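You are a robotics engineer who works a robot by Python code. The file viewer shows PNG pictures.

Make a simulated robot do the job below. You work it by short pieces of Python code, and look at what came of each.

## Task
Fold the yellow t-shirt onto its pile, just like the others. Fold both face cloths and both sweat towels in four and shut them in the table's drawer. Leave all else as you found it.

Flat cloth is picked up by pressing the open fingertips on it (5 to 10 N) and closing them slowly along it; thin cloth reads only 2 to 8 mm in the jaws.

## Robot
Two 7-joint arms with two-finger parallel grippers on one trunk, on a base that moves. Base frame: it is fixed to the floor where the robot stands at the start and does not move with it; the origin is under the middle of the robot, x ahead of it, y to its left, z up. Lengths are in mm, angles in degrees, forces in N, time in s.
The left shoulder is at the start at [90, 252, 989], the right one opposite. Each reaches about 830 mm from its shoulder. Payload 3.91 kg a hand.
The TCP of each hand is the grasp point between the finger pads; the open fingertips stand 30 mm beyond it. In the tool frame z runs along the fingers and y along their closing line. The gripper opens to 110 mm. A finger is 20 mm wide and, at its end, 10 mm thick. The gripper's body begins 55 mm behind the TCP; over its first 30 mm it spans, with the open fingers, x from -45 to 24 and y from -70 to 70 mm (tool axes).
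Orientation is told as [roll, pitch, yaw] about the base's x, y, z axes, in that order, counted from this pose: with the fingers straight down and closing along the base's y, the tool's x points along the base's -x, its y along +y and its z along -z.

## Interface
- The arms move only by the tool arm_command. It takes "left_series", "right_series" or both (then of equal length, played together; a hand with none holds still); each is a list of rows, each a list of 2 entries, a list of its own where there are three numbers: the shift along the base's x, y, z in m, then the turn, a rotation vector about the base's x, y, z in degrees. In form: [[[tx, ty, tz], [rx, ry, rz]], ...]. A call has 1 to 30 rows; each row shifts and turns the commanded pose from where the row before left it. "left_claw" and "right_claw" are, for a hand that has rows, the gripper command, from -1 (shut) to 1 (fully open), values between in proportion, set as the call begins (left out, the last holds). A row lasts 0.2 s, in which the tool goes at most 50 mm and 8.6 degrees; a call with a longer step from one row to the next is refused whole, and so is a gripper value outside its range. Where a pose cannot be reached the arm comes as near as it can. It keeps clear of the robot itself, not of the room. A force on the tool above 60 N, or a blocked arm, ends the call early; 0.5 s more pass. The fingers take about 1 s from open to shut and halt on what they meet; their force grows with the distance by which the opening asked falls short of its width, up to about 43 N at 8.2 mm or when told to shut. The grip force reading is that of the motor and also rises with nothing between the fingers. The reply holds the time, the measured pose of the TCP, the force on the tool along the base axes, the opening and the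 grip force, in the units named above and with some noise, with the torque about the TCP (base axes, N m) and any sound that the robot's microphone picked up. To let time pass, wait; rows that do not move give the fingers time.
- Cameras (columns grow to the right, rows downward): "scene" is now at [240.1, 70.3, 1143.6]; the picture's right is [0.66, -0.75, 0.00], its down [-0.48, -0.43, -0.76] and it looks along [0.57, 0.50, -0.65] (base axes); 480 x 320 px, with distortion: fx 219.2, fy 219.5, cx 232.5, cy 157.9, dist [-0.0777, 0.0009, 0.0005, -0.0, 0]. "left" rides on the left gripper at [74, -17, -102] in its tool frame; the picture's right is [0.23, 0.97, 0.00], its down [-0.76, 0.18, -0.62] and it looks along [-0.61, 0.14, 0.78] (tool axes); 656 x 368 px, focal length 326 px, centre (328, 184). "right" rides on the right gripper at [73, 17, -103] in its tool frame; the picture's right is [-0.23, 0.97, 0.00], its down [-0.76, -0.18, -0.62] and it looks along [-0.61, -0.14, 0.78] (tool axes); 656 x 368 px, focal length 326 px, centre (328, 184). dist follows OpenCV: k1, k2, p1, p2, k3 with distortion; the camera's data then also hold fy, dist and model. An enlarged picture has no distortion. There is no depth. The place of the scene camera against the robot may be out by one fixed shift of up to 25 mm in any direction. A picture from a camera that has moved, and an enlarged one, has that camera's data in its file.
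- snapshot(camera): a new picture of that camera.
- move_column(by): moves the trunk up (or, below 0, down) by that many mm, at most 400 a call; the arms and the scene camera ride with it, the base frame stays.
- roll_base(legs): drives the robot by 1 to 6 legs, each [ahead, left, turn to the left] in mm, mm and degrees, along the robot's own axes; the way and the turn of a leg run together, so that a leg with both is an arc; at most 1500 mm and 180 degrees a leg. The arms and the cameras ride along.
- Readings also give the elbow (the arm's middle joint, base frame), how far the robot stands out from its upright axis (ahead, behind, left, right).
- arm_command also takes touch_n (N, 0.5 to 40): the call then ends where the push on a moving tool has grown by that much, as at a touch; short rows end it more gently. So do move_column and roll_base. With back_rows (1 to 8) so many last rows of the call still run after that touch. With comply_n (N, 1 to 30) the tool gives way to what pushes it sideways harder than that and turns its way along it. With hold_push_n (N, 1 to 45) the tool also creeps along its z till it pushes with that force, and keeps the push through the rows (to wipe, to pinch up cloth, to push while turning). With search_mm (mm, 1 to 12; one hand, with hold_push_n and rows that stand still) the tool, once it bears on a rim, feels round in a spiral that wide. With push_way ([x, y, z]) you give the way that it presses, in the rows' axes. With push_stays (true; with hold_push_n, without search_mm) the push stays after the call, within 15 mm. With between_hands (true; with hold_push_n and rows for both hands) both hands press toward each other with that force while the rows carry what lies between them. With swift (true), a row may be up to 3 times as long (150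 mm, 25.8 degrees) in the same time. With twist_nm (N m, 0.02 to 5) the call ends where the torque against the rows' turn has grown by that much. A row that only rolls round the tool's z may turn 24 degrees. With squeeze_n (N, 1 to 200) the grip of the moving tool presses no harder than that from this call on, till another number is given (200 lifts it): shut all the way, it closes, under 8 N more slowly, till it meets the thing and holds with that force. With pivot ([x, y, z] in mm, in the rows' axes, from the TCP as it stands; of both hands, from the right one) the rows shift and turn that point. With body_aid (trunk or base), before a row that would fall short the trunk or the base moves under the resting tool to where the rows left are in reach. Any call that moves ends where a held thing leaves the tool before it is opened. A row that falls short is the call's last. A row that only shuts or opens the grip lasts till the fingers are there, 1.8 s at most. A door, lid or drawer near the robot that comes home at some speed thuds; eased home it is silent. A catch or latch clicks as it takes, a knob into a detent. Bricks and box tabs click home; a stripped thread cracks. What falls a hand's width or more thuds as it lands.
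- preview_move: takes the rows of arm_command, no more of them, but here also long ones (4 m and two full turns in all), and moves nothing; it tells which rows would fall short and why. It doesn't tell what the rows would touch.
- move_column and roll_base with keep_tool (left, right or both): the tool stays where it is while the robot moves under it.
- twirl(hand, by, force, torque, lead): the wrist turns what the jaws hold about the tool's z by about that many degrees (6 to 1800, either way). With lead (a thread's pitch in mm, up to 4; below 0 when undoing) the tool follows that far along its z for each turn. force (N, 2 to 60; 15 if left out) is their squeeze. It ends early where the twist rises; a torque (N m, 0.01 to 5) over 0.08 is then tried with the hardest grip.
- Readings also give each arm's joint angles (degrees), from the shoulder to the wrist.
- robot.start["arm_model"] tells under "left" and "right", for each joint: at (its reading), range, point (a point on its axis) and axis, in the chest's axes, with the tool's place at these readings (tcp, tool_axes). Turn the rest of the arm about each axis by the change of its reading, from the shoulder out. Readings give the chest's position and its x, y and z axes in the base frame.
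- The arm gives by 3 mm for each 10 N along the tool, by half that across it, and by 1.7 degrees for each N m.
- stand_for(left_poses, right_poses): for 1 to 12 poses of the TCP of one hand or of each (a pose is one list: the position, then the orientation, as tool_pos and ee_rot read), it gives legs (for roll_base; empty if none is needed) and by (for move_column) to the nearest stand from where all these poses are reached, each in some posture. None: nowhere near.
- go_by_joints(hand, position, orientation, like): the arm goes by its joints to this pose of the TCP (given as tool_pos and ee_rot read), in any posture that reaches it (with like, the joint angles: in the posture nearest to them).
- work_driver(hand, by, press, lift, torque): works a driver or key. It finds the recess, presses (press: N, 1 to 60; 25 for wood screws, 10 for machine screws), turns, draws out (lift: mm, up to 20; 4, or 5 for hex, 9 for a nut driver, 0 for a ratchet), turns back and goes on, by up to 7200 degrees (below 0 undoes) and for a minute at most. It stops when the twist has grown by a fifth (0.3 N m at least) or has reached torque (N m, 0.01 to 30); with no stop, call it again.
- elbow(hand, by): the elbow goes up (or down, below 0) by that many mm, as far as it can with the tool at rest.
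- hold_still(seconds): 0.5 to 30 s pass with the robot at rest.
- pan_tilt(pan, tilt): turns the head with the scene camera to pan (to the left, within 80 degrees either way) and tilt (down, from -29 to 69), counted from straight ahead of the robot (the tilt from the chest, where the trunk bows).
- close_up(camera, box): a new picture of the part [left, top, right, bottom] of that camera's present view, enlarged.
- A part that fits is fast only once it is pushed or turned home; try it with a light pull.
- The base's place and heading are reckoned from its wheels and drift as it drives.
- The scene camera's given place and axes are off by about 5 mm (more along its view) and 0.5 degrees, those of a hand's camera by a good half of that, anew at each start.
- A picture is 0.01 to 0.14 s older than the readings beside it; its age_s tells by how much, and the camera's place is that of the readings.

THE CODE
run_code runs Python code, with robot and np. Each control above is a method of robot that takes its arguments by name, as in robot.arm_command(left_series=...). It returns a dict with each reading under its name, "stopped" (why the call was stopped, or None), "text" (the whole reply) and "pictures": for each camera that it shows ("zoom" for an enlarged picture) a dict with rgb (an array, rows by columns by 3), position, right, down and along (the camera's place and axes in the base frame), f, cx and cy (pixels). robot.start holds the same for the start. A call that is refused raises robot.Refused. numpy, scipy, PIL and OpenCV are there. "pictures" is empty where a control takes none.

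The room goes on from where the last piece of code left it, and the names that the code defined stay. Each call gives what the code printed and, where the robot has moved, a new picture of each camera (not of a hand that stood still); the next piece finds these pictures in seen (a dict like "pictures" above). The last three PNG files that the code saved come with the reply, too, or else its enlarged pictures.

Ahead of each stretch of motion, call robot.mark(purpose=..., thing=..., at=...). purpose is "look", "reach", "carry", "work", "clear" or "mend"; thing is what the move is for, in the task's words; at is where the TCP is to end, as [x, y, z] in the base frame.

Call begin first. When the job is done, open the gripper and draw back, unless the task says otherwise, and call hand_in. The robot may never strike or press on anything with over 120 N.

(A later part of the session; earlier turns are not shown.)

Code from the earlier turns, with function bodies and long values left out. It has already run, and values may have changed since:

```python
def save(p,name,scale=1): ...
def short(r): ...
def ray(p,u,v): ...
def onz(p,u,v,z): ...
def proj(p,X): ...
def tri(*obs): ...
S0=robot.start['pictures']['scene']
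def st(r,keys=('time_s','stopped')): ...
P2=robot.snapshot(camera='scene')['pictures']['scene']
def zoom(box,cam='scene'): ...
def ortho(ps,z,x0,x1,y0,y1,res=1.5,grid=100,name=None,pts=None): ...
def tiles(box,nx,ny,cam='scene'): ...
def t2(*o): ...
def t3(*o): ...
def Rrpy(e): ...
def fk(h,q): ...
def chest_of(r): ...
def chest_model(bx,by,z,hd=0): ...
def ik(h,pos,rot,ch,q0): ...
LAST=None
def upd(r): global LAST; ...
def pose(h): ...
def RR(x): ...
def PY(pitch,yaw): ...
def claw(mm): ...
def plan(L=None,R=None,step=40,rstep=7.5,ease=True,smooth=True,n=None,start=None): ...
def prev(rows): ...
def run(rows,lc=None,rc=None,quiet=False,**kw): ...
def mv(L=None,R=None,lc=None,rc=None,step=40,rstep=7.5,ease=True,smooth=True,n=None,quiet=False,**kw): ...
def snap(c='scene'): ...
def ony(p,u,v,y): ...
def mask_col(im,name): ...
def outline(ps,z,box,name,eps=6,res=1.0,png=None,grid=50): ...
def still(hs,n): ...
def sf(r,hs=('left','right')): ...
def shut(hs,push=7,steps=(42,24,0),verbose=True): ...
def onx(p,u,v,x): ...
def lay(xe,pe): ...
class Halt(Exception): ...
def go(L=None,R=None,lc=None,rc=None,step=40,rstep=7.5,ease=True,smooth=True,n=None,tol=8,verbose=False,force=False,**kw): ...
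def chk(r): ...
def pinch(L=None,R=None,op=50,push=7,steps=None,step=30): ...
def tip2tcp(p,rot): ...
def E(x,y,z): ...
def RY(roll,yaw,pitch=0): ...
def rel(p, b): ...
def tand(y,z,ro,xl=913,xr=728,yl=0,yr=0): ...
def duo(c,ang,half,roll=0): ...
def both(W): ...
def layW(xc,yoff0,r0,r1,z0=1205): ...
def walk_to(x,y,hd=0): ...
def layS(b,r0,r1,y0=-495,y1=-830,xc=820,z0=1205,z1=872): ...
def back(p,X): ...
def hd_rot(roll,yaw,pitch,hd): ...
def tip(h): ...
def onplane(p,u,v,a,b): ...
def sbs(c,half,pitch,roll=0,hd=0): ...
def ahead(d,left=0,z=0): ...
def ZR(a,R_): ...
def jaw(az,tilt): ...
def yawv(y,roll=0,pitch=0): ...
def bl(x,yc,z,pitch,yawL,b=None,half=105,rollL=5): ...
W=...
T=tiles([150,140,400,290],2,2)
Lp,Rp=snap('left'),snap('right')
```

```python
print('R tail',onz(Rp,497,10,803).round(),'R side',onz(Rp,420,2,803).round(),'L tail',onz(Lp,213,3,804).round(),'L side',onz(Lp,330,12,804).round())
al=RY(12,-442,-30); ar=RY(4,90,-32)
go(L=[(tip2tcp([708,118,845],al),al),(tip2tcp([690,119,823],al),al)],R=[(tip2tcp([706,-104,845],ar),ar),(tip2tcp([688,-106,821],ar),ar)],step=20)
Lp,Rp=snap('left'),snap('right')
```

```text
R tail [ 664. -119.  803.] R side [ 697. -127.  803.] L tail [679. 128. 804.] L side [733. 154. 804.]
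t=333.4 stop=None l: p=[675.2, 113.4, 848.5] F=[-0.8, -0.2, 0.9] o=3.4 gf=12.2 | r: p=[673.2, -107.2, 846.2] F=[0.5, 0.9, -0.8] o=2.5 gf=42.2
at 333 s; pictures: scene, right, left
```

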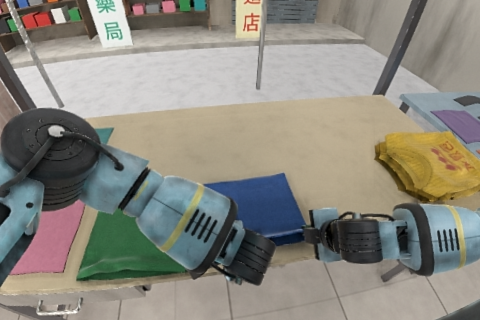

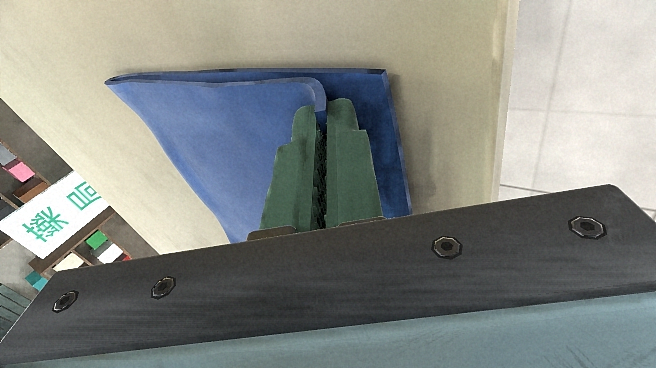

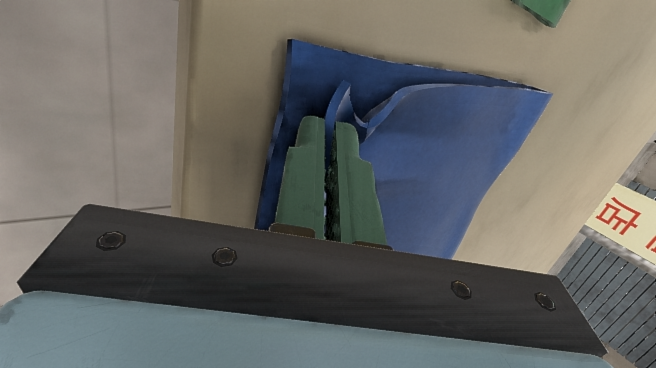

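```python
robot.mark(purpose='clear',thing='blue sweat towel',at=[720,260,1000])
go(L=[(tip2tcp([684,120,832],al),al)],R=[(tip2tcp([682,-106,830],ar),ar)],lc=50,rc=50,n=3)
go(L=[(tip2tcp([668,122,870],al),al),([700,250,1000],RY(5,-425,-15))],R=[(tip2tcp([666,-108,870],ar),ar),([700,-170,1000],RY(0,90,-10))],verbose=True)
S_=snap(); T=tiles([150,140,400,290],2,2)
outline(T,808,(580,1000,-200,180),'blue',res=0.7,png='a.png')
```

```text
t=334.6 stop=None l: p=[669.3, 114.0, 857.3] F=[-1.1, 0.3, 0.2] o=50.0 gf=0.1 | r: p=[665.7, -108.6, 855.0] F=[0.5, 0.3, -1.0] o=49.9 gf=0.1
t=336.5 stop=None
left: p=[700.0, 250.5, 999.7] rot=[15.7, -1.8, -66.1] F=[-0.4, 0.0, 0.2] open=50.0 gf=0.0 j=[124.1, 28.9, -113.8, 121.9, -101.1, 74.6, -151.5] el=[618.0, 523.1, 1289.0]
right: p=[699.9, -170.1, 1000.5] rot=[-9.8, -0.3, 90.3] F=[0.0, 0.2, -0.3] open=49.9 gf=0.0 j=[97.8, 66.8, -83.6, 124.0, 77.5, -84.4, -33.3] el=[474.0, -410.9, 1190.0]
base=[280.9, 136.4, -0.3] chest=[301.0, 135.9, 1219.4] cx=[0.9537, -0.0056, -0.3006] trav=[-469.0, 45.0] out=[470.0, 280.0, 460.0, 620.0] head=[-8.0, 45.0]
left joints allow a turn about the tool's z of: [20.0, -340.0]
right joints allow a turn about the tool's z of: [200.0, -140.0]
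stops so far: 2, the hardest at 77 N
blue poly [[915, -126], [906, 152], [668, 148], [674, -127]] area 66146 rect (790, 11) 243 282 88.3
at 336 s; pictures: scene, right, left, a.png
```

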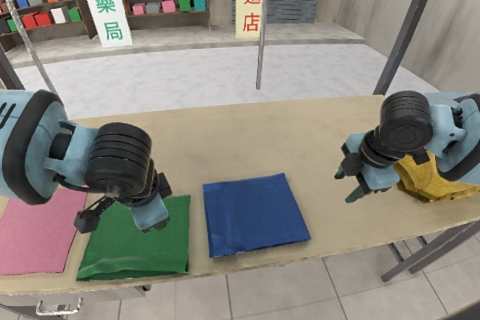

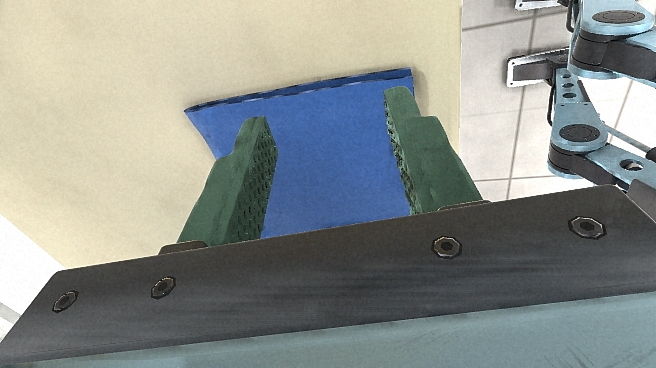

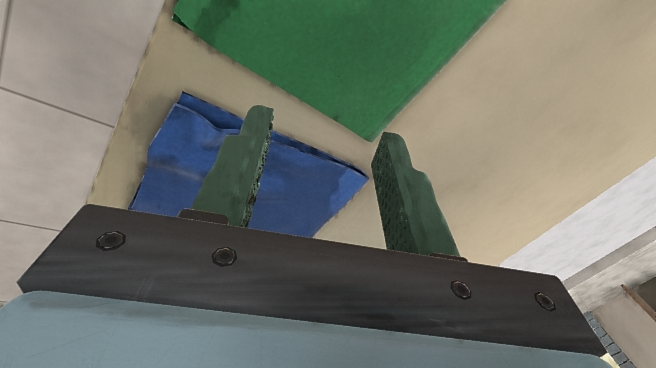

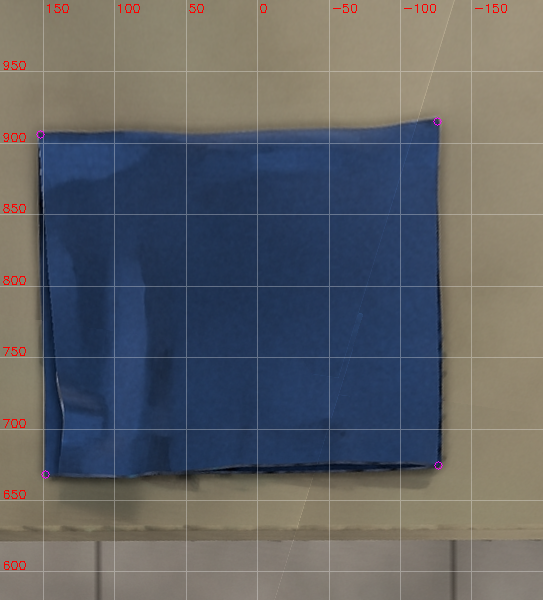

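```python
print('pillar foot corner',onz(S0,203,163,0).round(),'other',onz(S0,170,143,0).round())
def azi(p,u,v):
    o,d=ray(p,u,v); return o[:2].round(),np.degrees(np.arctan2(d[1],d[0])).round(1)
print(azi(S0,190,40),azi(S0,150,40),azi(S0,247,30),azi(P2,10,90),azi(P2,18,135))
def x2(a,b):
    (o1,t1),(o2,t2_)=a,b; d1=np.array([np.cos(np.radians(t1)),np.sin(np.radians(t1))]); d2=np.array([np.cos(np.radians(t2_)),np.sin(np.radians(t2_))])
    s=np.linalg.solve(np.c_[d1,-d2],o2-o1); return (o1+s[0]*d1).round()
print(x2(azi(S0,190,40),azi(P2,18,135)))
print(onx(S0,10,40,800), 'green table corner', onz(S0,148,40,800).round())
```

```text
pillar foot corner [1058. 1097.    0.] other [1047. 1515.    0.]
(array([240.,  70.]), np.float64(51.3)) (array([240.,  70.]), np.float64(60.4)) (array([240.,  70.]), np.float64(37.9)) (array([154.,   0.]), np.float64(49.0)) (array([154.,   0.]), np.float64(52.0))
[-1023. -1506.]
[ 800. 9089.  215.] green table corner [1153. 1708.  800.]
at 336 s; pictures: none, as the robot has not moved
```

```python
robot.mark(purpose='reach',thing='pink face cloth',at=[820,797,833])
chk(robot.go_by_joints(hand='left',position=[700,300,1000],orientation=[0,0,-90],like=[105,35,-90,115,85,-85,-15]))
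walk_to(400,650,0)
upd(robot.pan_tilt(pan=0,tilt=45))
S_=snap(); T=tiles([100,110,360,310],2,2)
outline(T,805,(620,1000,490,900),'pink',res=0.7,eps=4,png='a.png')
outline(T,805,(980,1380,490,900),'teal',res=0.7,eps=4,png='b.png')
```

```text
t=342.0 stop=None
left: p=[700.0, 300.0, 999.6] rot=[-0.1, -0.1, -89.8] F=[0.3, -0.4, 0.5] open=50.0 gf=0.0 j=[103.0, 42.2, -89.2, 116.2, 86.4, -89.4, -15.5] el=[588.1, 588.0, 1193.9]
right: p=[699.8, -169.9, 1000.4] rot=[-9.9, -0.2, 90.2] F=[0.1, 0.3, -0.6] open=49.9 gf=0.0 j=[99.0, 66.9, -85.3, 124.0, 77.4, -83.7, -33.0] el=[474.0, -411.0, 1194.3]
base=[280.9, 136.5, -0.3] chest=[300.8, 136.1, 1220.0] cx=[0.9544, -0.0056, -0.2984] trav=[-469.0, 45.0] out=[470.0, 280.0, 520.0, 620.0] head=[-8.0, 45.0]
stops so far: 2, the hardest at 77 N
t=346.9 stop=None
left: p=[820.0, 825.2, 999.3] rot=[-0.1, -0.1, -89.6] F=[0.2, 0.2, 0.0] open=50.0 gf=0.0 j=[103.0, 42.2, -89.2, 116.2, 86.2, -89.4, -15.7] el=[706.0, 1111.9, 1194.0]
right: p=[822.7, 355.2, 1000.1] rot=[-9.8, -0.2, 90.6] F=[0.6, 0.3, -0.3] open=49.9 gf=0.0 j=[99.0, 66.8, -85.3, 124.0, 77.4, -83.7, -33.0] el=[597.9, 112.0, 1193.1]
base=[399.0, 654.4, -0.0] chest=[421.7, 658.6, 1220.2] cx=[0.9543, 0.0008, -0.2989] trav=[-469.0, 45.0] out=[470.0, 280.0, 520.0, 620.0] head=[-8.0, 45.0]
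stops so far: 2, the hardest at 77 N
pink poly [[942, 823], [875, 814], [657, 814], [671, 736], [672, 532], [737, 535], [832, 530], [955, 542], [952, 613], [957, 689]] area 79083 rect (809, 674) 297 289 88.3
teal poly [[1300, 817], [1232, 817], [1017, 843], [1020, 752], [1011, 703], [1010, 637], [996, 563], [1150, 542], [1278, 539], [1299, 690]] area 78875 rect (1150, 687) 288 295 5.2
at 348 s; pictures: scene, right, left, a.png, b.png
```

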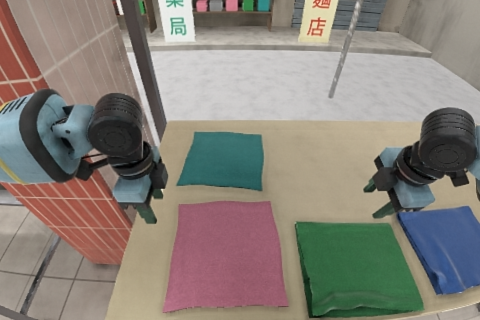

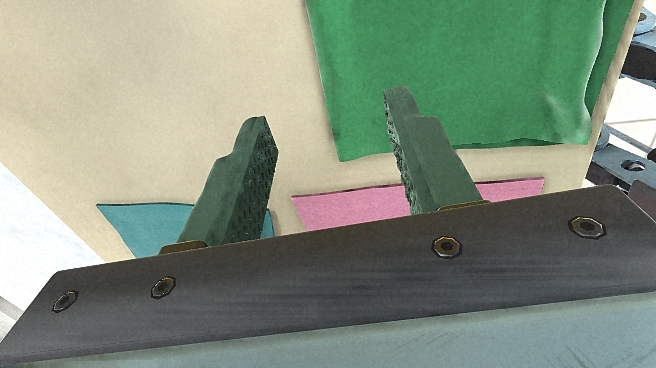

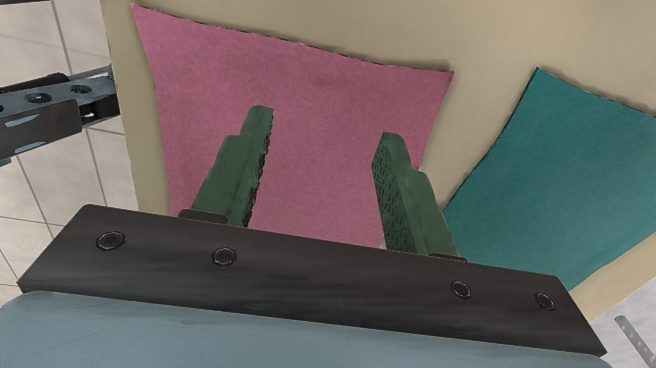

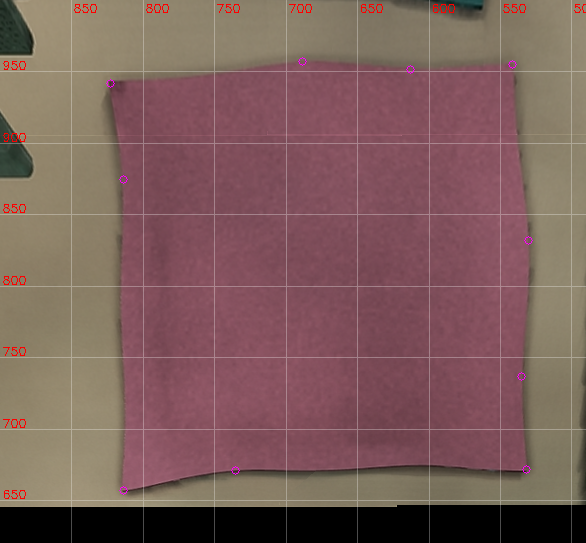

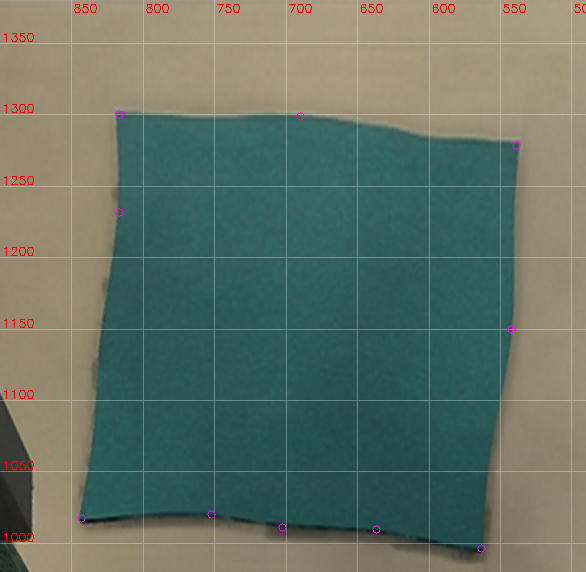

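```python
Lp,Rp=seen['left'],seen['right']
l1,l2=onz(Lp,130,4,805),onz(Lp,453,72,805); r1,r2=onz(Rp,291,197,805),onz(Rp,545,178,805)
print(l1.round(),l2.round(),r1.round(),r2.round(), onz(Lp,305,43,805).round())
go(L=[([802,792,880],RY(0,-90))],R=[([808,553,880],RY(0,90))],lc=56,rc=56)
Lp,Rp=snap('left'),snap('right')
outline([Lp],805,(620,1000,680,900),'pink',eps=4); outline([Rp],805,(620,1000,490,680),'pink',eps=4)
```

```text
[658. 812. 805.] [937. 822. 805.] [947. 540. 805.] [661. 532. 805.] [801. 815. 805.]
t=349.8 stop=None l: p=[801.8, 791.7, 879.9] F=[0.0, -0.1, 0.0] o=56.0 gf=0.1 | r: p=[808.2, 553.6, 880.7] F=[0.4, -0.4, -0.4] o=56.0 gf=0.1
pink poly [[951, 683], [935, 823], [865, 814], [685, 813], [661, 807], [672, 750], [673, 681], [715, 683], [739, 748], [749, 754], [759, 777], [769, 775], [761, 681], [881, 681], [844, 752], [844, 776], [850, 778], [873, 756], [884, 753]] area 29078 rect (806, 748) 286 141 87.7
pink poly [[947, 541], [944, 625], [866, 559], [852, 560], [854, 589], [895, 661], [763, 662], [774, 587], [773, 560], [764, 558], [752, 579], [741, 584], [707, 658], [700, 663], [662, 663], [661, 540], [691, 533], [827, 530]] area 26876 rect (803, 596) 132 288 0.4
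at 350 s; pictures: scene, right, left
```

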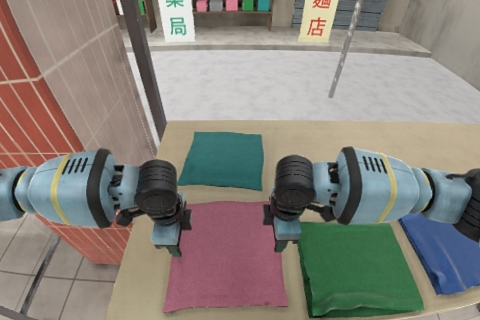

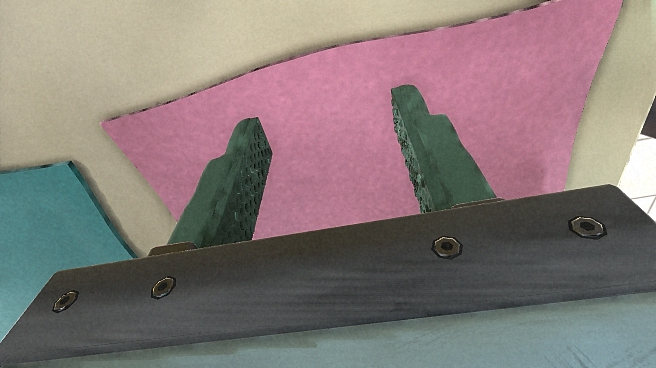

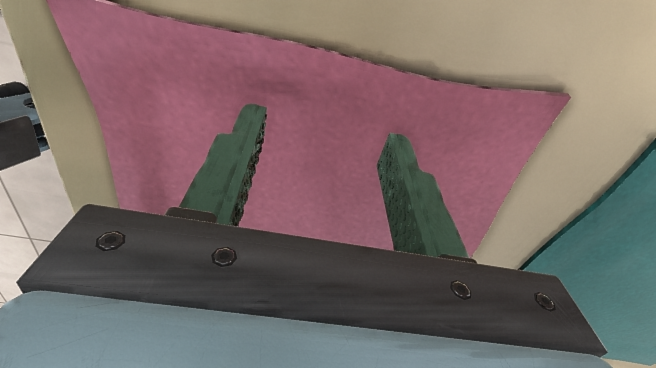

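```python
pinch(L=[([799,790,842],RY(0,-88))],R=[([804,553,840],RY(0,92))],op=56)
robot.mark(purpose='work',thing='pink face cloth',at=[670,672,848])
go(L=[([799,791,900],None),([797,791,968],RY(0,-90,-8))],R=[([800,552,898],None),([791,552,966],RY(0,90,-8))],lc=0,rc=0,step=25)
S_=snap(); save(zoom([130,150,330,310]),'a.png',2)
```

```text
t=350.7 stop=None l: p=[799.5, 790.3, 842.3] F=[0.1, -0.2, 0.6] o=56.0 gf=0.0 | r: p=[804.3, 552.5, 840.0] F=[0.3, 0.2, 0.0] o=56.0 gf=0.0
t=352.0 stop=None l: p=[799.1, 790.1, 833.3] F=[-0.5, 1.0, 6.3] o=56.0 gf=0.2 | r: p=[803.8, 552.7, 833.7] F=[0.9, -1.5, 7.4] o=56.0 gf=0.1
t=355.3 stop=None l: p=[799.5, 789.3, 832.9] F=[-0.2, -0.6, 6.8] o=4.3 gf=43.0 | r: p=[803.7, 552.9, 833.6] F=[0.4, 0.1, 6.5] o=4.1 gf=43.0
t=357.2 stop=None l: p=[796.3, 792.0, 965.6] F=[-0.2, -2.6, -0.1] o=4.3 gf=42.8 | r: p=[791.2, 551.9, 963.1] F=[0.5, 2.8, -0.5] o=4.1 gf=42.9
at 358 s; pictures: scene, right, left, a.png
```

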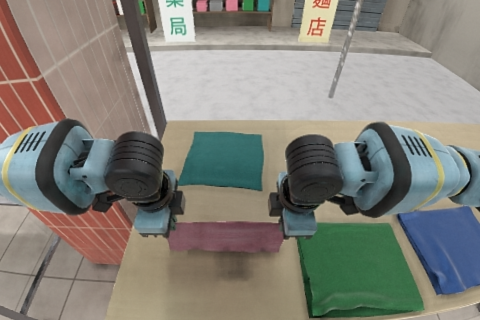

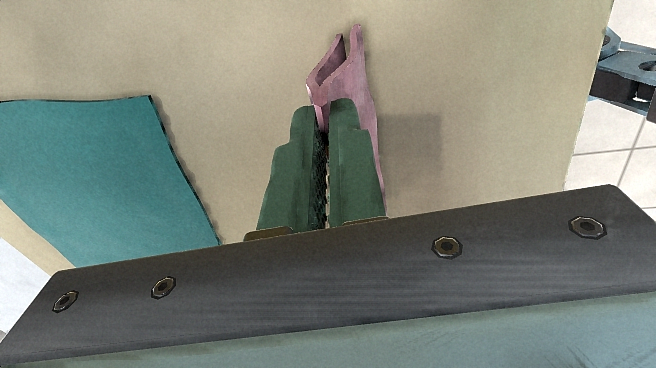

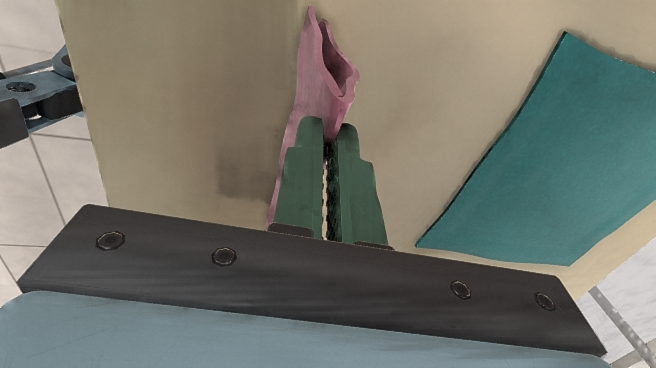

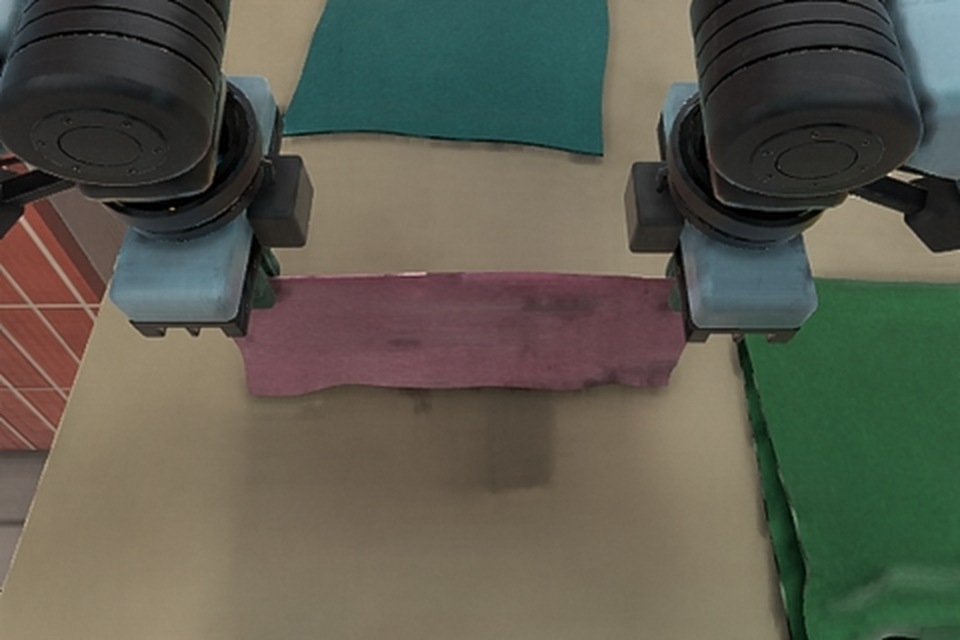

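```python
def sb2(x,yc,z,half,pitch,dx=0):
    a=RY(0,-90,pitch); b=RY(0,90,pitch)
    return (tip2tcp([x+dx,yc+half,z],a),a),(tip2tcp([x-4-dx,yc-half,z-1],b),b)
W=[sb2(788,672,917,118.5,-10),sb2(735,672,868,118.5,-12),sb2(695,672,832,118.5,-12),sb2(678,672,816,118.5,-12)]
go(**both(W),step=20)
robot.mark(purpose='clear',thing='pink face cloth',at=[760,790,960])
go(**both([sb2(674,672,823,118.5,-10)]),lc=46,rc=46,n=3)
go(**both([sb2(680,672,858,120,5),sb2(780,672,905,140,0),sb2(950,685,930,135,0)]),verbose=True)
S_=snap(); T=tiles([100,160,360,320],2,2)
outline(T,808,(620,900,490,900),'pink',res=0.6,eps=4,png='a.png')
```

```text
t=361.3 stop=None l: p=[671.5, 790.2, 845.3] F=[-0.2, -0.3, 1.2] o=4.3 gf=42.9 | r: p=[666.9, 553.7, 844.6] F=[0.8, -0.1, 0.2] o=4.1 gf=43.4
t=362.5 stop=None l: p=[669.0, 790.1, 852.4] F=[-0.1, 0.1, 0.0] o=46.4 gf=0.0 | r: p=[665.3, 553.3, 850.9] F=[0.5, -0.2, -0.5] o=46.4 gf=0.1
t=365.2 stop=None
left: p=[950.4, 820.5, 960.1] rot=[0.0, 0.3, -90.1] F=[0.0, -0.3, -0.2] open=46.4 gf=0.1 j=[100.0, 29.1, -89.6, 82.0, 83.9, -86.3, -37.0] el=[742.9, 1046.0, 1174.8]
right: p=[945.9, 549.9, 960.0] rot=[0.1, 0.1, 90.0] F=[0.4, -0.3, -0.2] open=46.4 gf=0.0 j=[97.2, 22.3, -85.3, 79.8, 80.6, -89.2, -32.8] el=[755.0, 308.1, 1159.8]
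base=[398.9, 654.2, -0.0] chest=[421.1, 658.1, 1219.8] cx=[0.9543, 0.0008, -0.299] trav=[-469.0, 45.0] out=[600.0, 280.0, 460.0, 420.0] head=[-0.1, 45.0]
left joints allow a turn about the tool's z of: [130.0, -210.0]
right joints allow a turn about the tool's z of: [220.0, -140.0]
stops so far: 2, the hardest at 77 N
pink poly [[800, 818], [663, 815], [665, 530], [806, 541], [808, 693]] area 38757 rect (736, 675) 145 288 89.9
at 365 s; pictures: scene, right, left, a.png
```

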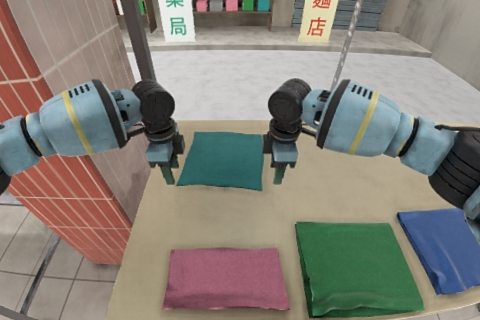

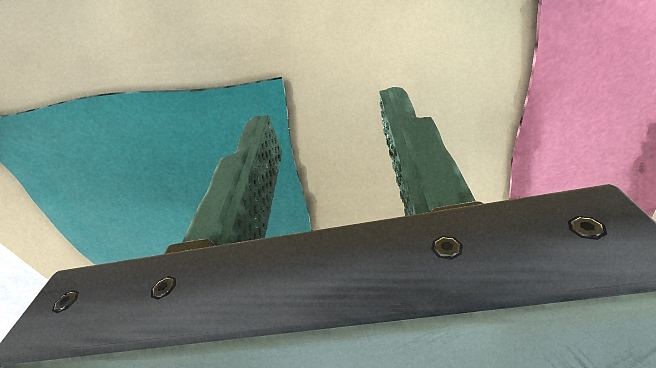

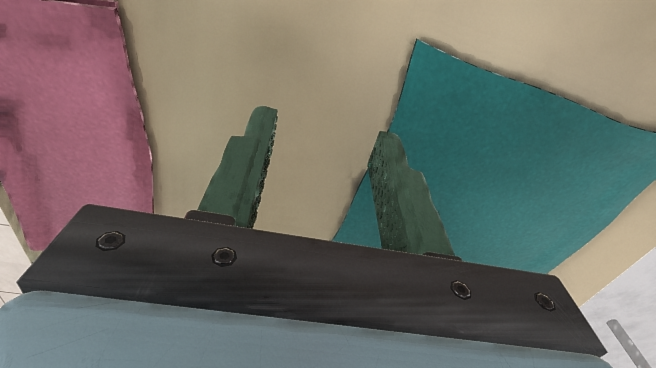

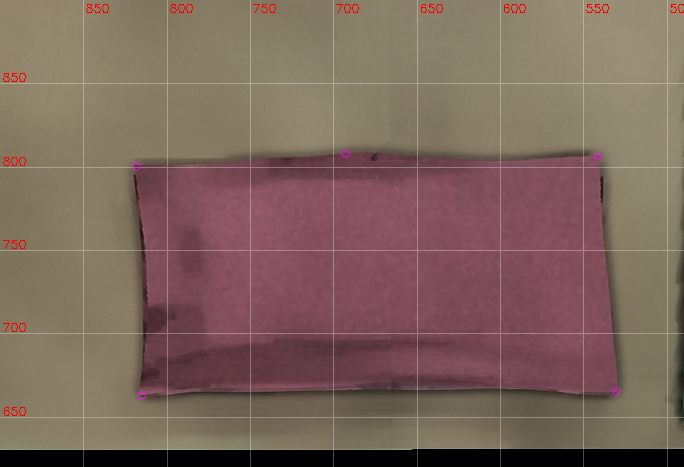

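```python
robot.mark(purpose='reach',thing='teal face cloth',at=[1155,805,833])
chk(robot.roll_base(legs=[[88,-15,0]]))
assert pose('left')[0][2]>945 and pose('right')[0][2]>945
chk(robot.move_column(by=-65))
go(L=[([1150,805,885],RY(0,-94))],R=[([1130,568,885],RY(0,86))],lc=56,rc=56,verbose=True)
Lp,Rp=snap('left'),snap('right')
outline([Lp],805,(960,1340,690,900),'teal',eps=4); outline([Rp],805,(960,1340,490,690),'teal',eps=4)
prev(plan(L=[([1156,805,830],RY(0,-94))],R=[([1132,568,830],RY(0,86))]))
```

```text
t=366.9 stop=None
left: p=[1039.7, 806.5, 960.3] rot=[0.1, 0.3, -89.9] F=[0.2, 0.0, 0.0] open=46.4 gf=0.2 j=[100.0, 29.2, -89.6, 82.3, 83.7, -86.2, -36.8] el=[832.1, 1032.0, 1175.0]
right: p=[1036.2, 536.0, 959.9] rot=[-0.1, 0.1, 90.1] F=[0.8, -0.2, -0.3] open=46.4 gf=0.2 j=[97.2, 22.3, -85.4, 79.9, 80.5, -89.1, -32.7] el=[846.0, 293.0, 1159.9]
base=[494.6, 640.3, 0.4] chest=[510.9, 643.2, 1219.8] cx=[0.9544, 0.0026, -0.2985] trav=[-469.0, 45.0] out=[600.0, 280.0, 460.0, 420.0] head=[-0.1, 44.9]
stops so far: 2, the hardest at 77 N
t=368.2 stop=None
left: p=[1040.6, 806.4, 896.7] rot=[0.2, 0.3, -90.0] F=[-0.3, -0.5, -0.2] open=46.4 gf=0.0 j=[90.9, 28.0, -61.5, 89.8, 66.4, -104.6, -37.1] el=[837.0, 1029.1, 1021.2]
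right: p=[1036.0, 535.9, 895.7] rot=[-0.2, 0.2, 90.0] F=[0.6, -0.2, -0.2] open=46.4 gf=0.1 j=[90.4, 20.6, -61.3, 87.7, 63.6, -106.3, -32.9] el=[852.2, 299.9, 1012.0]
base=[494.8, 640.3, 0.4] chest=[537.8, 643.3, 1149.1] cx=[0.8954, 0.0025, -0.4453] trav=[-404.0, 110.0] out=[600.0, 290.0, 460.0, 420.0] head=[-0.1, 44.9]
stops so far: 2, the hardest at 77 N
t=369.9 stop=None
left: p=[1150.0, 805.2, 883.7] rot=[-0.2, 0.0, -94.1] F=[0.0, -0.1, 0.2] open=56.3 gf=0.0 j=[100.7, 13.3, -66.9, 49.9, 65.9, -94.5, -61.8] el=[876.0, 946.0, 1063.1]
right: p=[1130.4, 568.1, 883.9] rot=[0.0, -0.1, 86.2] F=[0.3, -0.4, 0.0] open=56.3 gf=0.0 j=[99.5, 5.3, -65.8, 50.8, 62.8, -95.9, -45.6] el=[880.0, 388.0, 1056.2]
base=[494.8, 640.3, 0.4] chest=[538.2, 643.2, 1149.9] cx=[0.8958, 0.0025, -0.4445] trav=[-404.0, 110.0] out=[710.0, 290.0, 380.0, 340.0] head=[-0.1, 45.0]
left joints allow a turn about the tool's z of: [110.0, -240.0]
right joints allow a turn about the tool's z of: [230.0, -130.0]
stops so far: 2, the hardest at 77 N
teal poly [[1297, 818], [1215, 819], [1059, 838], [1020, 832], [1022, 767], [1015, 691], [1041, 691], [1053, 700], [1084, 766], [1094, 770], [1104, 791], [1113, 790], [1115, 783], [1098, 691], [1220, 691], [1191, 758], [1194, 785], [1205, 783], [1220, 761], [1232, 757], [1283, 691], [1295, 691]] area 30080 rect (1156, 763) 148 280 0.9
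teal poly [[1284, 642], [1224, 593], [1209, 590], [1189, 571], [1179, 571], [1179, 599], [1228, 672], [1091, 682], [1097, 604], [1095, 579], [1087, 577], [1075, 600], [1065, 604], [1035, 681], [1004, 689], [985, 564], [1051, 559], [1136, 543], [1271, 538]] area 27680 rect (1135, 611) 136 293 4.2
2 rows: every row is in reach
at 370 s; pictures: scene, right, left
```

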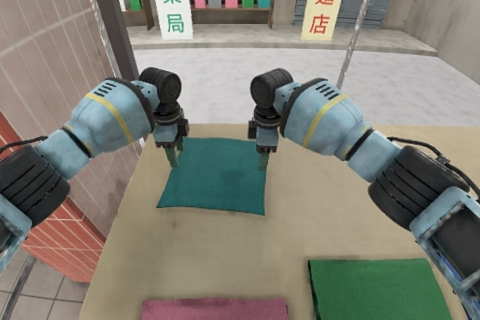

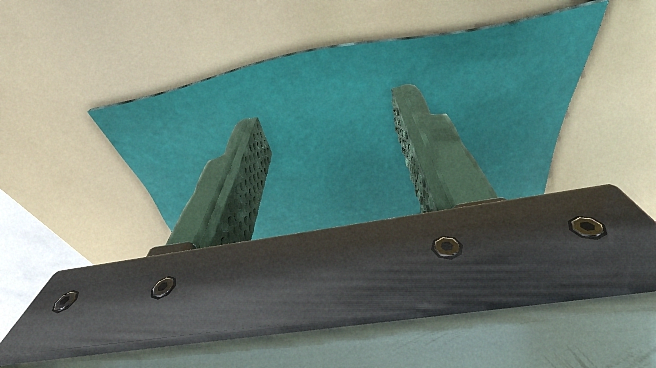

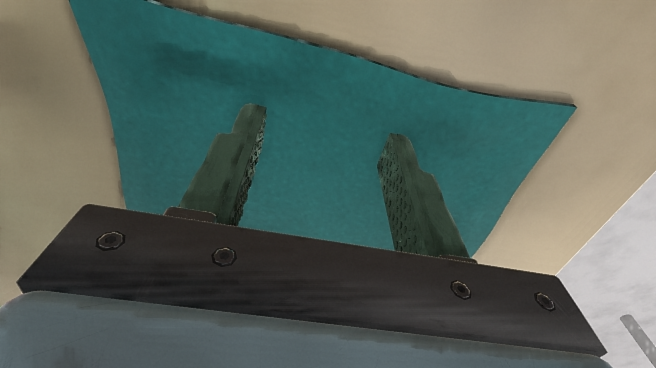

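```python
pinch(L=[([1157,803,841],RY(0,-95))],R=[([1130,567,840],RY(0,85))],op=56)
robot.mark(purpose='work',thing='teal face cloth',at=[835,675,848])
W=[(([1154,803,900],RY(0,-94,-3)),([1131,567,899],RY(0,86,-3))),sb2(1110,683,945,118.5,-10,4),sb2(975,678,940,118.5,-10)]
go(**both(W),lc=0,rc=0,step=28)
if min(LAST['left_opening'],LAST['right_opening'])<2: raise Halt('lost')
S_=snap(); save(zoom([100,110,340,280]),'b.png',2)
W=[sb2(953,676,917,118.3,-10),sb2(900,676,868,118.3,-12),sb2(860,676,832,118.3,-12),sb2(842,676,816,118.3,-12)]
go(**both(W),step=20)
robot.mark(purpose='clear',thing='teal face cloth',at=[860,830,990])
go(**both([sb2(838,676,823,118.5,-10)]),lc=46,rc=46,n=3)
go(**both([sb2(842,676,858,120,0),sb2(880,676,950,190,0)]),verbose=True)
S_=snap(); T=tiles([100,160,360,320],2,2)
outline(T,808,(790,1020,490,900),'teal',res=0.6,eps=4,png='a.png')
```

```text
t=370.8 stop=None l: p=[1156.6, 802.2, 841.0] F=[0.0, -0.1, 0.2] o=56.3 gf=0.1 | r: p=[1130.4, 567.8, 839.7] F=[0.3, -0.1, -0.3] o=56.3 gf=0.0
t=371.8 stop=None l: p=[1156.4, 802.1, 836.2] F=[-1.4, 0.7, 6.9] o=56.3 gf=0.1 | r: p=[1130.1, 567.0, 834.2] F=[1.0, -0.9, 7.2] o=56.3 gf=0.1
t=379.2 stop=None l: p=[1156.8, 802.2, 836.1] F=[-0.7, -0.4, 6.8] o=4.3 gf=42.7 | r: p=[1130.3, 567.6, 834.1] F=[0.9, 0.4, 6.7] o=4.1 gf=43.0
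t=382.1 stop=None l: p=[969.9, 797.5, 965.3] F=[-0.1, -2.8, -0.1] o=4.3 gf=42.8 | r: p=[964.7, 559.1, 964.1] F=[0.1, 2.6, -0.3] o=4.1 gf=43.4
t=385.3 stop=None l: p=[836.0, 793.7, 845.8] F=[-0.1, -0.5, 0.6] o=4.3 gf=43.1 | r: p=[832.5, 557.9, 844.1] F=[1.0, 0.6, 0.1] o=4.1 gf=42.8
t=386.2 stop=None l: p=[832.7, 795.3, 851.8] F=[-0.4, 0.0, 0.2] o=46.3 gf=0.1 | r: p=[828.9, 557.2, 851.8] F=[0.4, 0.1, -0.5] o=45.5 gf=0.1
t=387.9 stop=None
left: p=[879.4, 865.9, 980.9] rot=[-0.2, -0.1, -89.9] F=[0.0, -0.2, -0.2] open=46.3 gf=0.1 j=[104.9, 53.8, -70.6, 129.6, 91.4, -102.0, -15.3] el=[772.0, 1148.0, 1105.9]
right: p=[876.0, 486.1, 978.8] rot=[-0.2, -0.2, 89.9] F=[0.4, 0.3, -0.6] open=45.5 gf=0.1 j=[107.0, 42.5, -73.9, 128.4, 90.4, -101.7, -4.8] el=[819.9, 187.9, 1105.2]
base=[494.8, 640.3, 0.4] chest=[538.2, 643.5, 1149.3] cx=[0.8953, 0.0025, -0.4455] trav=[-404.0, 110.0] out=[440.0, 290.0, 580.0, 530.0] head=[-0.1, 45.0]
left joints allow a turn about the tool's z of: [150.0, -180.0]
right joints allow a turn about the tool's z of: [170.0, -160.0]
stops so far: 2, the hardest at 77 N
teal poly [[965, 827], [871, 819], [827, 822], [836, 649], [832, 536], [973, 547], [975, 703]] area 38797 rect (902, 682) 147 290 89.6
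at 388 s; pictures: scene, right, left, b.png, a.png
```

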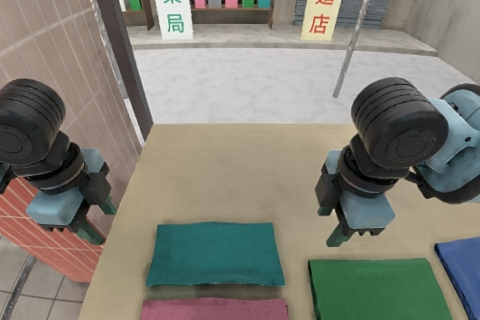

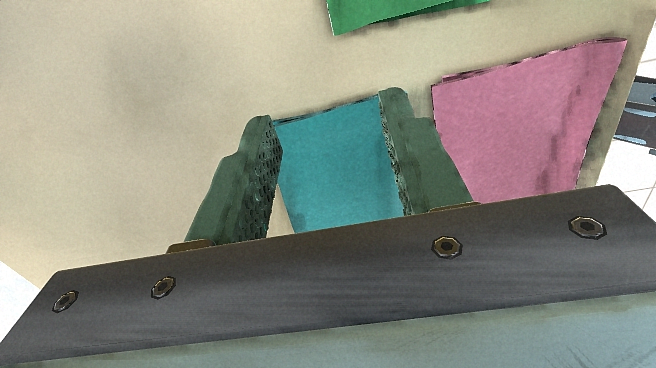

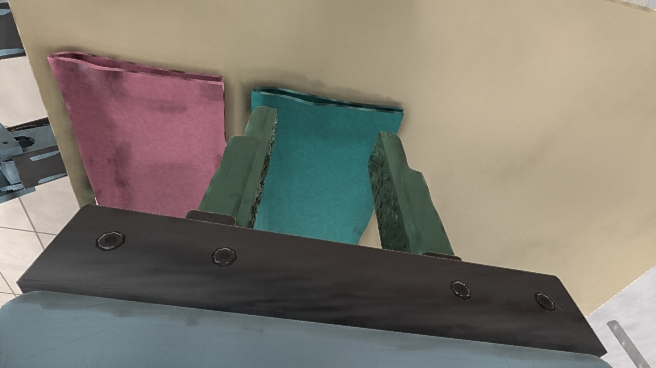

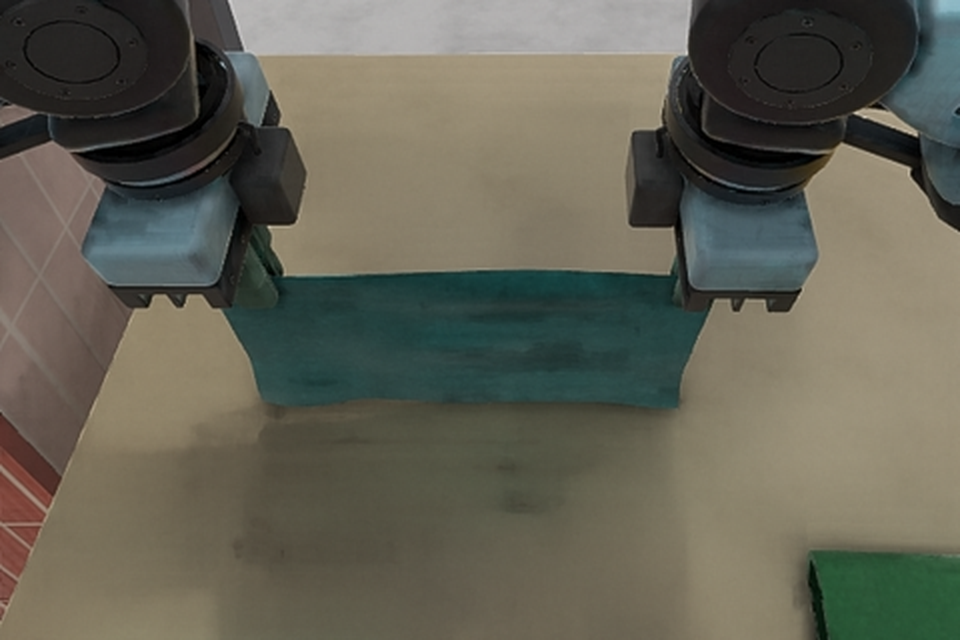

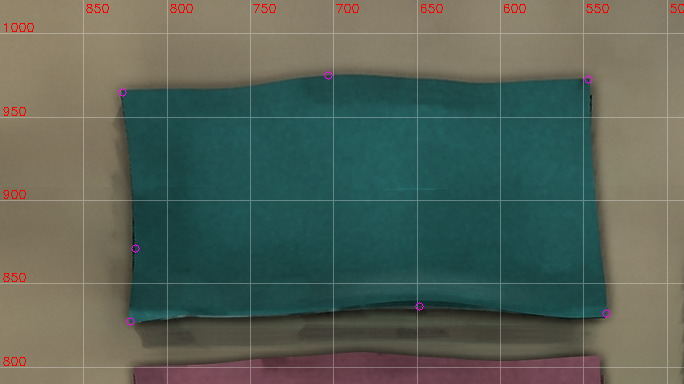

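```python
robot.mark(purpose='reach',thing='drawer',at=[585,572,712])
chk(robot.roll_base(legs=[[-250,-120,0],[-115,-190,-0.4]]))
S_=snap(); Zd2=zoom([90,190,260,300]); save(Zd2,'a.png',2)
Lp=snap('left')
```

```text
t=392.1 stop=None
left: p=[514.4, 547.5, 980.4] rot=[-0.2, 0.0, -90.3] F=[0.0, 0.1, -0.4] open=46.3 gf=0.0 j=[104.9, 53.7, -70.7, 129.6, 91.3, -102.0, -15.2] el=[409.0, 830.0, 1106.1]
right: p=[508.5, 167.9, 978.7] rot=[-0.3, -0.1, 89.5] F=[0.6, 0.3, -0.4] open=45.5 gf=0.0 j=[107.0, 42.5, -73.9, 128.4, 90.3, -101.8, -4.8] el=[451.2, -128.9, 1105.0]
base=[126.4, 326.9, 0.1] chest=[171.7, 327.8, 1149.3] cx=[0.8954, -0.0035, -0.4452] trav=[-404.0, 111.0] out=[440.0, 290.0, 580.0, 530.0] head=[-0.1, 45.0]
stops so far: 2, the hardest at 77 N
at 392 s; pictures: scene, right, left, a.png
```

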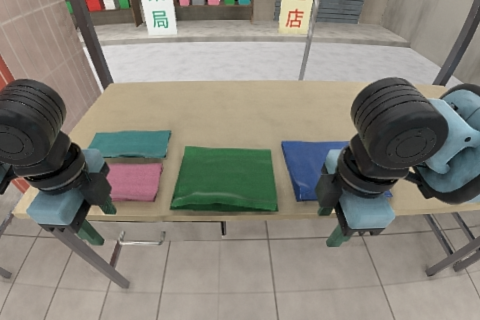

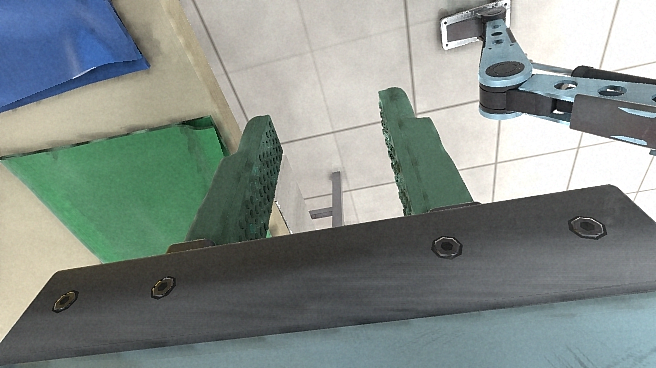

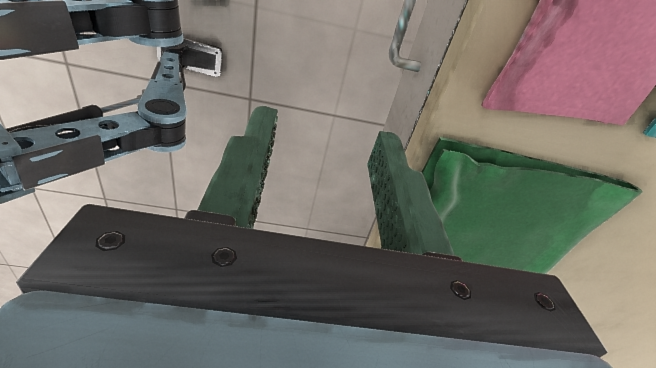

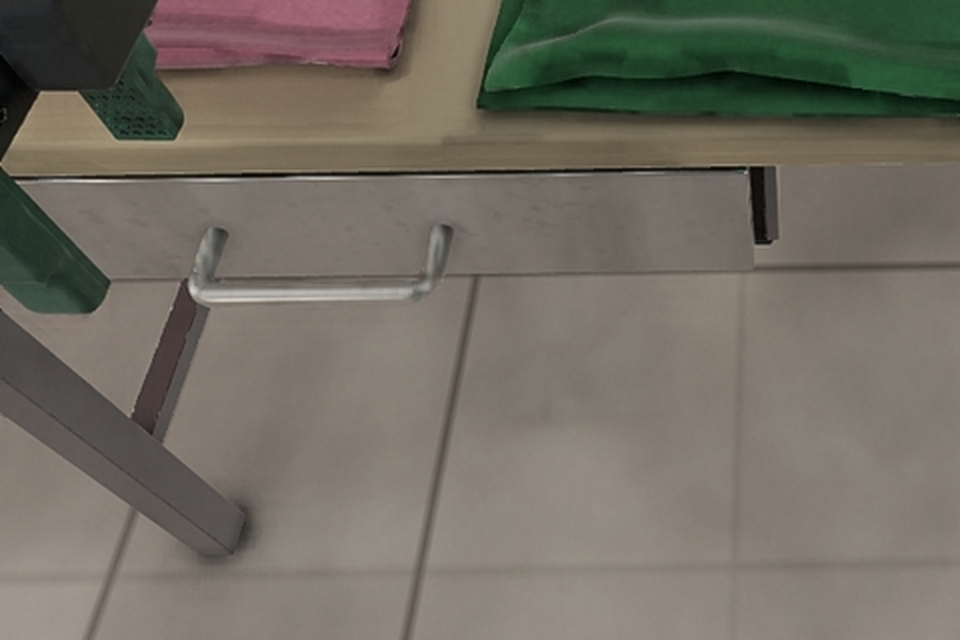

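```python
import inspect
print(LAST.keys())
print(LAST['text'])
S=snap('scene'); Lp2=snap('left'); Rp2=snap('right')
save(S,'s.png',2); save(Lp2,'l.png',1.5); save(Rp2,'r.png',1.5)
```

```text
dict_keys(['stopped', 'text', 'time_s', 'left_tool_pos', 'left_ee_rot', 'left_contact_force', 'left_wrist_torque', 'left_opening', 'left_gripper_force', 'left_joint angles', 'left_elbow', 'right_tool_pos', 'right_ee_rot', 'right_contact_force', 'right_wrist_torque', 'right_opening', 'right_gripper_force', 'right_joint angles', 'right_elbow', 'trunk travel left (down, up)', 'robot x, y, heading', 'stands out', 'chest position', 'chest axes', 'head pan, tilt', 'stops so far', 'pictures'])
time_s: 392.1
left_tool_pos: [514.4, 547.5, 980.4]
left_ee_rot: [-0.2, 0.0, -90.3]
left_contact_force: [0.0, 0.1, -0.4]
left_wrist_torque: [-0.02, 0.01, -0.01]
left_opening: 46.3
left_gripper_force: 0.0
left_joint angles: [104.9, 53.7, -70.7, 129.6, 91.3, -102.0, -15.2]
left_elbow: [409.0, 830.0, 1106.1]
right_tool_pos: [508.5, 167.9, 978.7]
right_ee_rot: [-0.3, -0.1, 89.5]
right_contact_force: [0.6, 0.3, -0.4]
right_wrist_torque: [-0.05, 0.08, -0.01]
right_opening: 45.5
right_gripper_force: 0.0
right_joint angles: [107.0, 42.5, -73.9, 128.4, 90.3, -101.8, -4.8]
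right_elbow: [451.2, -128.9, 1105.0]
trunk travel left (down, up): [-404.0, 111.0]
robot x, y, heading: [126.4, 326.9, 0.1]
stands out: [440.0, 290.0, 580.0, 530.0]
chest position: [171.7, 327.8, 1149.3]
chest axes: [[0.8954, -0.0035, -0.4452], [0.004, 1.0, 0.0002], [0.4452, -0.0019, 0.8954]]
head pan, tilt: [-0.1, 45.0]
stops so far: 2, the hardest at 77 N
at 392 s; pictures: s.png, l.png, r.png
```

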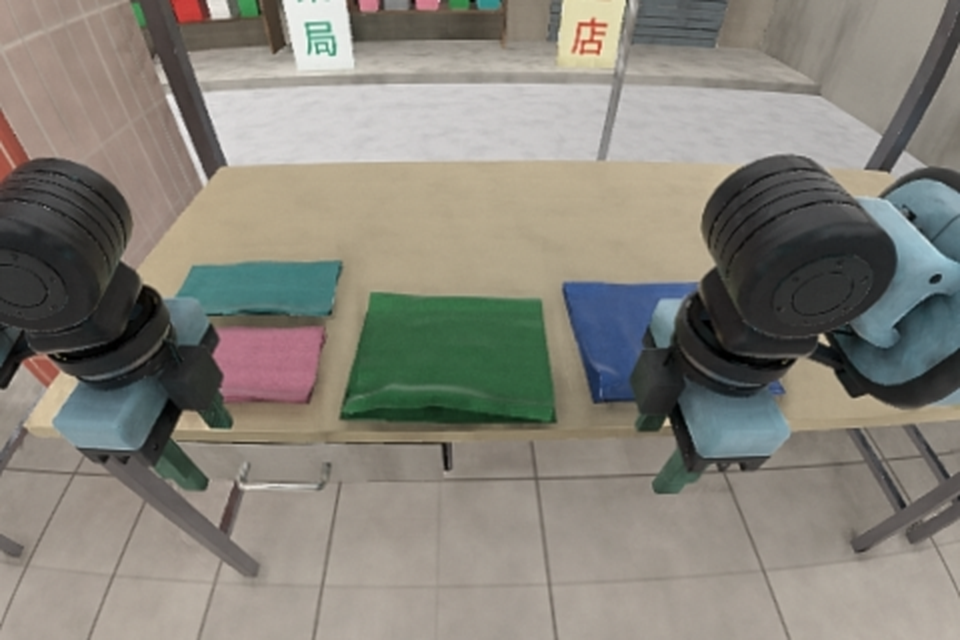

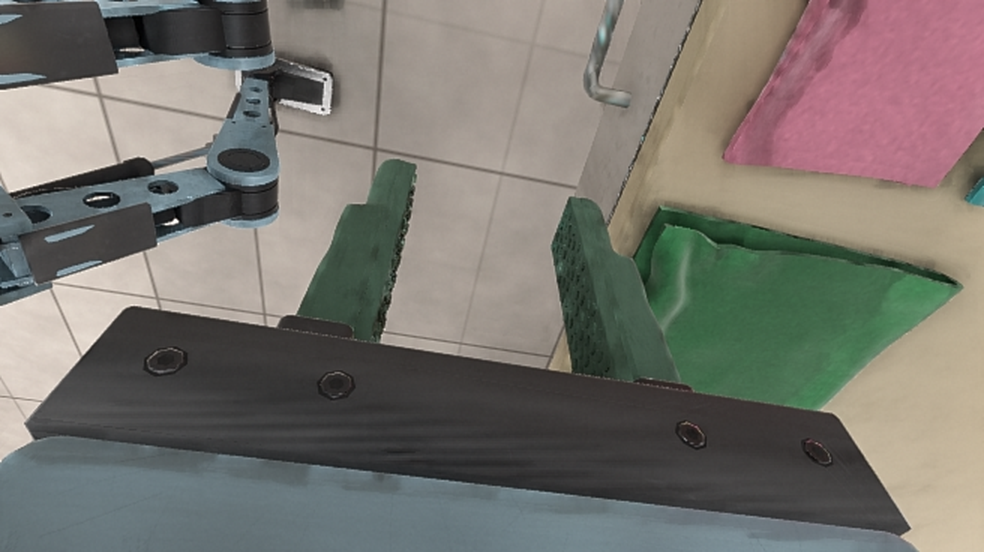

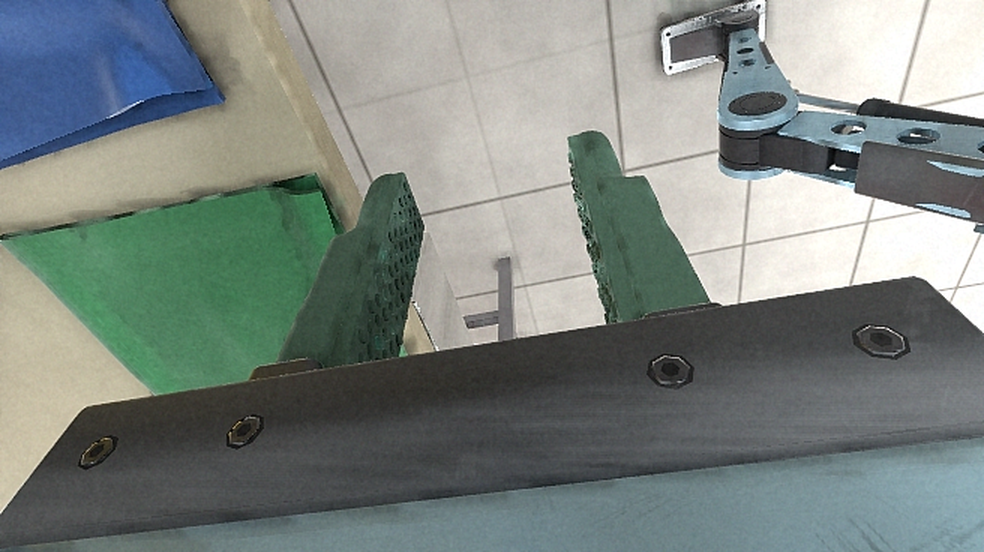

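```python
Za=zoom([90,200,240,270]); save(Za,'za.png',2)
Zb=zoom([360,0,480,90],'left'); save(Zb,'zb.png',1.5)
print(Za['rgb'].shape,Zb['rgb'].shape,Za['position'],Zb['position'])
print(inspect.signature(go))
print(t3((Zd2,425,289,2),(Lp,393,60,1)), t3((Zd2,441,229,2),(Lp,418,67,1)))
```

```text
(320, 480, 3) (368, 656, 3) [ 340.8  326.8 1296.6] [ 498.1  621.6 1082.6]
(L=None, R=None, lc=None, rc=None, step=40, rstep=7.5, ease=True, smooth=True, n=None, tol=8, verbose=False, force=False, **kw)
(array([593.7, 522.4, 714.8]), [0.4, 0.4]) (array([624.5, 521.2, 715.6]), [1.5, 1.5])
at 392 s; pictures: za.png, zb.png
```

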